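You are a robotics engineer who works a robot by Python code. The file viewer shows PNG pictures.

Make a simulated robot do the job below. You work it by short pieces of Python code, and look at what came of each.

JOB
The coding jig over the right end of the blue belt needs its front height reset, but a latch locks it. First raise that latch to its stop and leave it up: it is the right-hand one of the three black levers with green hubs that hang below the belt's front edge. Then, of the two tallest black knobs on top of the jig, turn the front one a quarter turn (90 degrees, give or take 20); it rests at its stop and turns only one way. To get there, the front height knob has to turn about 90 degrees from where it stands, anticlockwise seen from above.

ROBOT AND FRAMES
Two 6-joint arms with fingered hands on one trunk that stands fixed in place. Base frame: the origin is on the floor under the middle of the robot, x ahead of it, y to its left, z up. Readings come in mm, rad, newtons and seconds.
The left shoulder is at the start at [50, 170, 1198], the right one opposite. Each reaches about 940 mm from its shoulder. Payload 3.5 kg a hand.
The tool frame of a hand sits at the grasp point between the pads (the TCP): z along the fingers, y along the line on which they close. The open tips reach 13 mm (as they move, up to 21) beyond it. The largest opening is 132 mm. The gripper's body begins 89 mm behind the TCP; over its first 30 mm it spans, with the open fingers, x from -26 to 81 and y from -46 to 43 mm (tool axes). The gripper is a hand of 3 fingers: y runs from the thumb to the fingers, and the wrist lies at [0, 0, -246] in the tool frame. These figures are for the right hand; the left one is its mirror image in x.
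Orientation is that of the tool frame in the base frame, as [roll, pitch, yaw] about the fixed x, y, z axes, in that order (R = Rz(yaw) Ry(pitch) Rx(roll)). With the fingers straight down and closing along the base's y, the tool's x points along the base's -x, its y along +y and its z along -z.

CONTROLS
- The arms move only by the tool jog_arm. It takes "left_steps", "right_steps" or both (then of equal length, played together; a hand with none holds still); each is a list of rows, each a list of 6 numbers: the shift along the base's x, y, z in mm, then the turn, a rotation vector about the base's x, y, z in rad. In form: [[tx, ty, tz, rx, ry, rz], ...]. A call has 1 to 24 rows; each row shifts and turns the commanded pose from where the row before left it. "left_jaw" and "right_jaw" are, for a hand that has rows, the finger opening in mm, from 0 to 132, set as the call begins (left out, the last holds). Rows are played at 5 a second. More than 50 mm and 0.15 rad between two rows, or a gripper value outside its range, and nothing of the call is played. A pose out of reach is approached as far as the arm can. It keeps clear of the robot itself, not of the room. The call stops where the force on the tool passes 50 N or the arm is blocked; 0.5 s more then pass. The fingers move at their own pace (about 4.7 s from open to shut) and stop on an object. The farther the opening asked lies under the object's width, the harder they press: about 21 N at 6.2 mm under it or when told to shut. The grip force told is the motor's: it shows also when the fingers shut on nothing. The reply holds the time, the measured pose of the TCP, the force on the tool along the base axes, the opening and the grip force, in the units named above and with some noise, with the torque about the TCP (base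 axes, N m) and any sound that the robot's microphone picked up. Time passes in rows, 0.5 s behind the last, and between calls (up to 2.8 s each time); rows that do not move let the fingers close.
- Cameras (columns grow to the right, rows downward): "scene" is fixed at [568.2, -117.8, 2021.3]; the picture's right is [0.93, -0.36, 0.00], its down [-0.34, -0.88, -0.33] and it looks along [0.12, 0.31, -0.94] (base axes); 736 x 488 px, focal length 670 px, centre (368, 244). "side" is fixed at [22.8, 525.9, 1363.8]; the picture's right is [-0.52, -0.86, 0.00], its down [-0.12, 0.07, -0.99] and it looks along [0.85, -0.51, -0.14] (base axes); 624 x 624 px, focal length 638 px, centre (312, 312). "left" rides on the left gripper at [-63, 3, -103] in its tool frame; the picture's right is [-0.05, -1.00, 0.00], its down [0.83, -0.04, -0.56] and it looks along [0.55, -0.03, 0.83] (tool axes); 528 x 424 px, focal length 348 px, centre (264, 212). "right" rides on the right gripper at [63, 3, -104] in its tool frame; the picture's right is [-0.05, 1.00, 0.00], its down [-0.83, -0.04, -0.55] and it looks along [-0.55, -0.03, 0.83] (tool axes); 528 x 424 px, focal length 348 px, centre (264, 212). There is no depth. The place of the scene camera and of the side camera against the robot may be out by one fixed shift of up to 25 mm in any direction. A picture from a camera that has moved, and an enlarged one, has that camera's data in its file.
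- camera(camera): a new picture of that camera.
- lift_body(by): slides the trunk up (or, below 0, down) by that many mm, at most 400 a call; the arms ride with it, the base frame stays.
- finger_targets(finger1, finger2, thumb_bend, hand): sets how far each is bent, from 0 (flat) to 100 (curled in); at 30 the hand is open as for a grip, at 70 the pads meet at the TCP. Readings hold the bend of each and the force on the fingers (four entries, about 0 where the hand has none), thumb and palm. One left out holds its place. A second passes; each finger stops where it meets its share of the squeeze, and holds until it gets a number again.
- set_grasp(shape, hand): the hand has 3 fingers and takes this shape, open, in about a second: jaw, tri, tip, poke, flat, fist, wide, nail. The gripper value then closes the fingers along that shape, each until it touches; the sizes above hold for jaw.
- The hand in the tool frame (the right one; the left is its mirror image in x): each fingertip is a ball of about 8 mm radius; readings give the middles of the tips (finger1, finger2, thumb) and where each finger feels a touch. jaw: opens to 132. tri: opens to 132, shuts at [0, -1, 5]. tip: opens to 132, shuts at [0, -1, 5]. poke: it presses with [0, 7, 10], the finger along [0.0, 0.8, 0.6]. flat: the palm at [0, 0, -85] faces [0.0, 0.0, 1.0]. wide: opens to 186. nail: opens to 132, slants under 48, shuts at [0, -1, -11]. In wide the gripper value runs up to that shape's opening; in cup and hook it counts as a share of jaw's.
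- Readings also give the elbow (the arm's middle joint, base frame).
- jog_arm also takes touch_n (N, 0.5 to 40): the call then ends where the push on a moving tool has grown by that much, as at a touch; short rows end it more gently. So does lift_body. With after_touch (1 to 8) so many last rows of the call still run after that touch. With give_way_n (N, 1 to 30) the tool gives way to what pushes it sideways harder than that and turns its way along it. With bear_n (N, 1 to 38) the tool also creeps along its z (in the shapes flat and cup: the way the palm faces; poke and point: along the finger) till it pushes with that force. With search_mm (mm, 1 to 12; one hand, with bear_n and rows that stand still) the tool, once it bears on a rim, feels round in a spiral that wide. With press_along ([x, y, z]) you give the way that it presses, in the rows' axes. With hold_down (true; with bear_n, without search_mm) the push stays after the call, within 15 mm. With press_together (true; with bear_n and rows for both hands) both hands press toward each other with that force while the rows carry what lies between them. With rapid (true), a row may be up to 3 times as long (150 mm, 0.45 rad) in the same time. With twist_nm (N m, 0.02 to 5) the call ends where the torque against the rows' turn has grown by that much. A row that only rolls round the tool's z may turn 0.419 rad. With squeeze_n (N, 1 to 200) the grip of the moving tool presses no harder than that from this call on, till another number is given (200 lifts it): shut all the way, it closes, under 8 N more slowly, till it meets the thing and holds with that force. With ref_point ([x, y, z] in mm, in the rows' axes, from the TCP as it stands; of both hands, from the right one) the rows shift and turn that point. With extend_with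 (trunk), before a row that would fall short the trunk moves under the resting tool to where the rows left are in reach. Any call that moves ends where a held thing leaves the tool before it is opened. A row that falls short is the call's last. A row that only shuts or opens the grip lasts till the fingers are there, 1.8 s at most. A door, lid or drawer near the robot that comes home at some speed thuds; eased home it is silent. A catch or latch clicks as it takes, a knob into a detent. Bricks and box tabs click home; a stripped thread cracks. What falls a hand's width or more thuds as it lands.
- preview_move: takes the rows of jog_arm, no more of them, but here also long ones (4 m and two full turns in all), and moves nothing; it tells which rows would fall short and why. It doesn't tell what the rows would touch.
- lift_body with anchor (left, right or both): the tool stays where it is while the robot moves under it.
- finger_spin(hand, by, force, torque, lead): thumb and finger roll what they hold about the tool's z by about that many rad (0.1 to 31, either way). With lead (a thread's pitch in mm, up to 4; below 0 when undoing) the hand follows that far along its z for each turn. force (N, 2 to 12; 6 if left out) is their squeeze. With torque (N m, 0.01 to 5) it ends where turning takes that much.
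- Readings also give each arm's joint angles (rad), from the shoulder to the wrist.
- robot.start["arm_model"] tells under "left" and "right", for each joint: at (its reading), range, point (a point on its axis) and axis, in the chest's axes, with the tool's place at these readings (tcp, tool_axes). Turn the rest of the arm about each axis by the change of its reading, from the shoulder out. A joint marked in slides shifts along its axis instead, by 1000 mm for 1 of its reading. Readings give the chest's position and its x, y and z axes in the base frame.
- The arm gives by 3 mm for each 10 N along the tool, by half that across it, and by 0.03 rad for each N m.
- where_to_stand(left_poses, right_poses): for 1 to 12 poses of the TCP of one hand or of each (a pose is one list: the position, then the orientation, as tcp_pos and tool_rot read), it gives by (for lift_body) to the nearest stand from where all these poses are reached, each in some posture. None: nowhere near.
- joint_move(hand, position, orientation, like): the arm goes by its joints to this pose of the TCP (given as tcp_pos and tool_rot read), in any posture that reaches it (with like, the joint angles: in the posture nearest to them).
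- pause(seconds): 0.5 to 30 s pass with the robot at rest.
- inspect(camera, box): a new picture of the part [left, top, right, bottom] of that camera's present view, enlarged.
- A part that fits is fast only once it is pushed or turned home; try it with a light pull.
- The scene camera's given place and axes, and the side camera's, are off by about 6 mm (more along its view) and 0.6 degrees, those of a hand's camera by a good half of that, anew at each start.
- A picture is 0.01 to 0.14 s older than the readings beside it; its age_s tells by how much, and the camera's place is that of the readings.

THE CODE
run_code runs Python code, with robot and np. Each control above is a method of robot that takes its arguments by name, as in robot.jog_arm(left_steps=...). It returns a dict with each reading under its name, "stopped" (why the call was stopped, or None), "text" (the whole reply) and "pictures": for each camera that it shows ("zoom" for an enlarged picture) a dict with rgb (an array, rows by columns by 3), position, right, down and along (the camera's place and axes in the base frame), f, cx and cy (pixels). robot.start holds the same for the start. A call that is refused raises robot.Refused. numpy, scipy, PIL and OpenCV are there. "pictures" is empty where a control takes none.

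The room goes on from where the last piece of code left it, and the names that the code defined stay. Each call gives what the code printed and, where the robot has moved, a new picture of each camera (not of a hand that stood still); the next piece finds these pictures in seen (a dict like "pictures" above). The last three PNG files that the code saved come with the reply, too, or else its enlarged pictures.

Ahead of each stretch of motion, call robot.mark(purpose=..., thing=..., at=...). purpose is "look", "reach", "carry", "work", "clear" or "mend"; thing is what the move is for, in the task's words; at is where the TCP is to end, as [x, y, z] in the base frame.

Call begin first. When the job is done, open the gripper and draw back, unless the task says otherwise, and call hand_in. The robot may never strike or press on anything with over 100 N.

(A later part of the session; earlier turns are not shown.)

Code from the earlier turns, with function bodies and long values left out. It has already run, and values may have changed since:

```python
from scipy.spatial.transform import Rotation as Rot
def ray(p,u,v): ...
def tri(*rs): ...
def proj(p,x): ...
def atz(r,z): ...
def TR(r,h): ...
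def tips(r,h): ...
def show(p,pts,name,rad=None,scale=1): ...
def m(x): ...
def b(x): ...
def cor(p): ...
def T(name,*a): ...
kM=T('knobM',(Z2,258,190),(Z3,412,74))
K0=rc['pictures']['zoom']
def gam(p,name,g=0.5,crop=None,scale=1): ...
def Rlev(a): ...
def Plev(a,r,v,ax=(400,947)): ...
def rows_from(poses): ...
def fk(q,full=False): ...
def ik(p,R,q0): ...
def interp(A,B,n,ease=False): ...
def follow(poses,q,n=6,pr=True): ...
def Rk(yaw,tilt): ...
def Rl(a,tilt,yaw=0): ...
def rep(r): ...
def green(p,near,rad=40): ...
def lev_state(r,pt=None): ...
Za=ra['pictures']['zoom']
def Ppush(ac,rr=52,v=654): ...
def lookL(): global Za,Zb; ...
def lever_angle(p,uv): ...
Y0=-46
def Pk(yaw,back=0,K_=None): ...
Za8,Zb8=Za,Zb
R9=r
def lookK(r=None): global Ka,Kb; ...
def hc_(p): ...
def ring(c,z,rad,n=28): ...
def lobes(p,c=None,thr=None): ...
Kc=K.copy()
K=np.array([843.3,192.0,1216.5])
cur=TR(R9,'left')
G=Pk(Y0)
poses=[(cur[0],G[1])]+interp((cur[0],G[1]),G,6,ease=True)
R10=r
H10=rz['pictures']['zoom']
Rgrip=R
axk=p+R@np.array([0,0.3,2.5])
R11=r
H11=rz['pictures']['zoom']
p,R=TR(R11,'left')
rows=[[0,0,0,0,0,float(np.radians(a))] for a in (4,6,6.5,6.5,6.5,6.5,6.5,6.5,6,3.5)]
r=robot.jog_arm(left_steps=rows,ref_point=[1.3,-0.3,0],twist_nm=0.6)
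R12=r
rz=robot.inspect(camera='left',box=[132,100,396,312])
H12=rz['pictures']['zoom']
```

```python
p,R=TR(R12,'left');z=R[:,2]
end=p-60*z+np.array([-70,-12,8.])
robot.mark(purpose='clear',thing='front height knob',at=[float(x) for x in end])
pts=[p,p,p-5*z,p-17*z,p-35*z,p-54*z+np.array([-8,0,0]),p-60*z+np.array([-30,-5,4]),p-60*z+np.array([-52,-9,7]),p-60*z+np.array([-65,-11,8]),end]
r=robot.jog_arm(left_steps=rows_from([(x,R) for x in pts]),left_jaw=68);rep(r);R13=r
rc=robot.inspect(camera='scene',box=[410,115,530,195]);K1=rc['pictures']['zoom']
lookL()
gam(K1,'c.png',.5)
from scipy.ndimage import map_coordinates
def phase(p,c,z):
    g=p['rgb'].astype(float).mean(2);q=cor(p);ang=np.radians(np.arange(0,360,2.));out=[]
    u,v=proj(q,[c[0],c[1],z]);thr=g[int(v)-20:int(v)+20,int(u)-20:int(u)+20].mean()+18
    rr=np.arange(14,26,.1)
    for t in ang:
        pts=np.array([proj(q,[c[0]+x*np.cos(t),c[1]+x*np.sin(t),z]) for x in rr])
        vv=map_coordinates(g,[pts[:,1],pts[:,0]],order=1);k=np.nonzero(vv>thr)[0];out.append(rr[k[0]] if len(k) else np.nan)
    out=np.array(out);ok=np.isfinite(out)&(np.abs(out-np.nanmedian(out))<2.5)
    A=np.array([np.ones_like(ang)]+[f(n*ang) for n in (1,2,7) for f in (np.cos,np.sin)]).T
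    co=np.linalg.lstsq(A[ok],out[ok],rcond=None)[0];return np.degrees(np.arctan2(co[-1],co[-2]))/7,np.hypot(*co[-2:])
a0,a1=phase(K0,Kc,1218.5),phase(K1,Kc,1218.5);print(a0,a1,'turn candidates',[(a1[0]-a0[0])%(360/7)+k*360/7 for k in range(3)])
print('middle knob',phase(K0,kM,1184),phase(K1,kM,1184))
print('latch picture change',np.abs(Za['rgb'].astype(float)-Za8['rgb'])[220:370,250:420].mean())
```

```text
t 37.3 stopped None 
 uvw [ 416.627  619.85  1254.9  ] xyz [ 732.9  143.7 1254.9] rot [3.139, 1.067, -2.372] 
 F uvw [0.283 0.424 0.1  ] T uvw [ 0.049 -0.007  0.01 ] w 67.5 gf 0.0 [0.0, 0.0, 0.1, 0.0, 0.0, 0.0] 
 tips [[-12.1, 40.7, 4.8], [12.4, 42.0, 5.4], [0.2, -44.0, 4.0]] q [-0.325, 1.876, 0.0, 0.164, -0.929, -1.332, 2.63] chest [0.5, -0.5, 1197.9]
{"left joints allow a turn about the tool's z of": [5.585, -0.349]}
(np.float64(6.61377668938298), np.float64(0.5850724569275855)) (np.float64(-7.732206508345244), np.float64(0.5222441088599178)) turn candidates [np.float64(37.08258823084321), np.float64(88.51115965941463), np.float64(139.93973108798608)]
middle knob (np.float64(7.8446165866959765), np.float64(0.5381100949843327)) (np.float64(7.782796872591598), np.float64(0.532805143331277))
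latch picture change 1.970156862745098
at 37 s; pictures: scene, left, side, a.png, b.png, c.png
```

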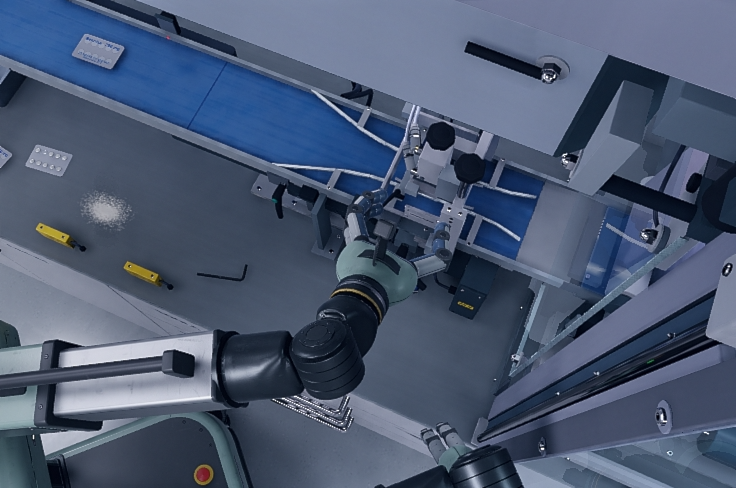

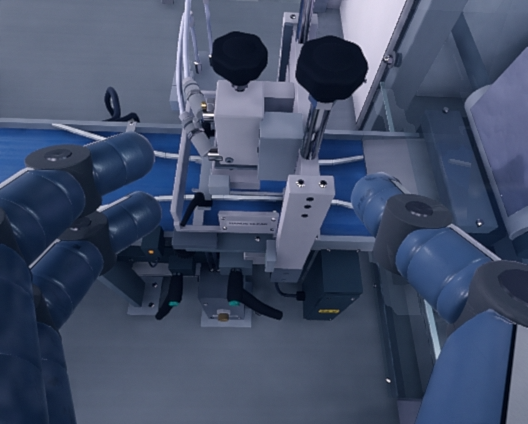

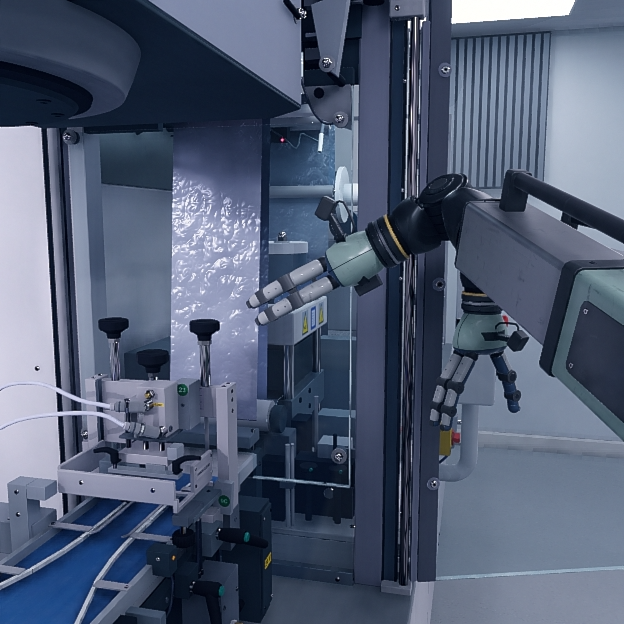

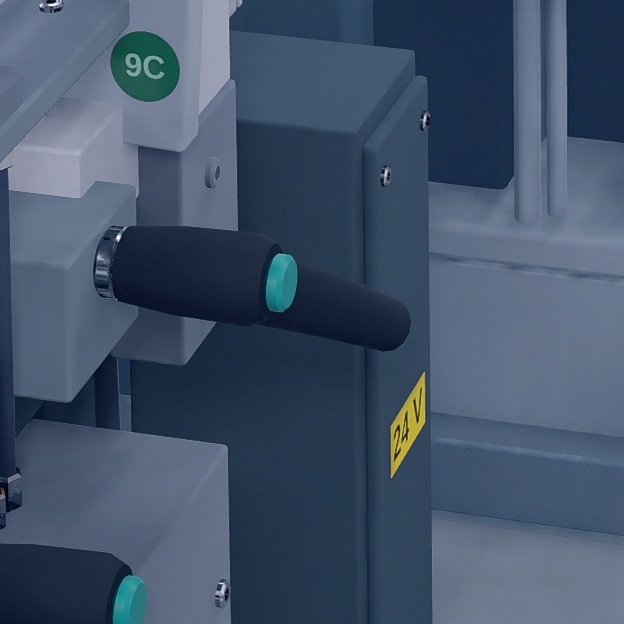

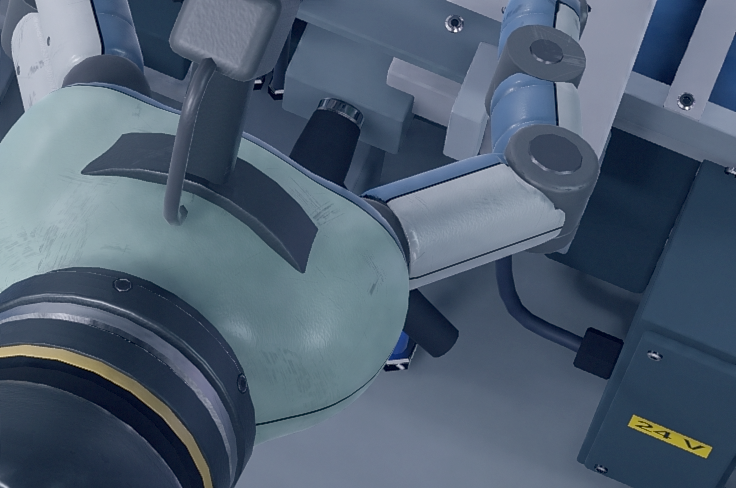

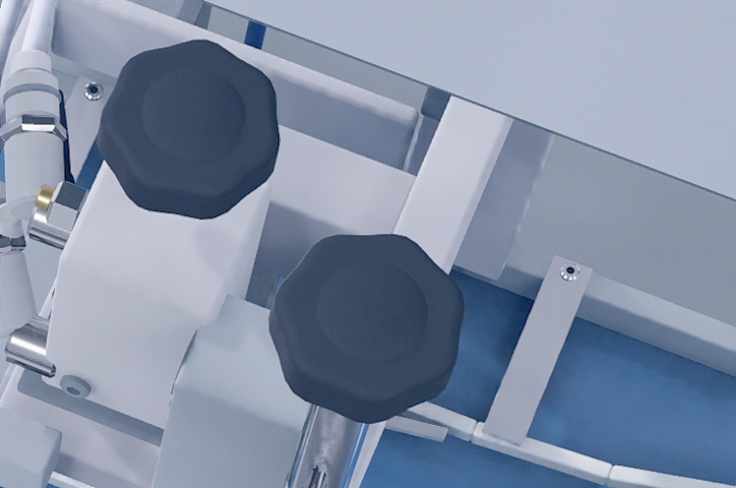

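Request:
hand_in()

```text
Handed in.
```

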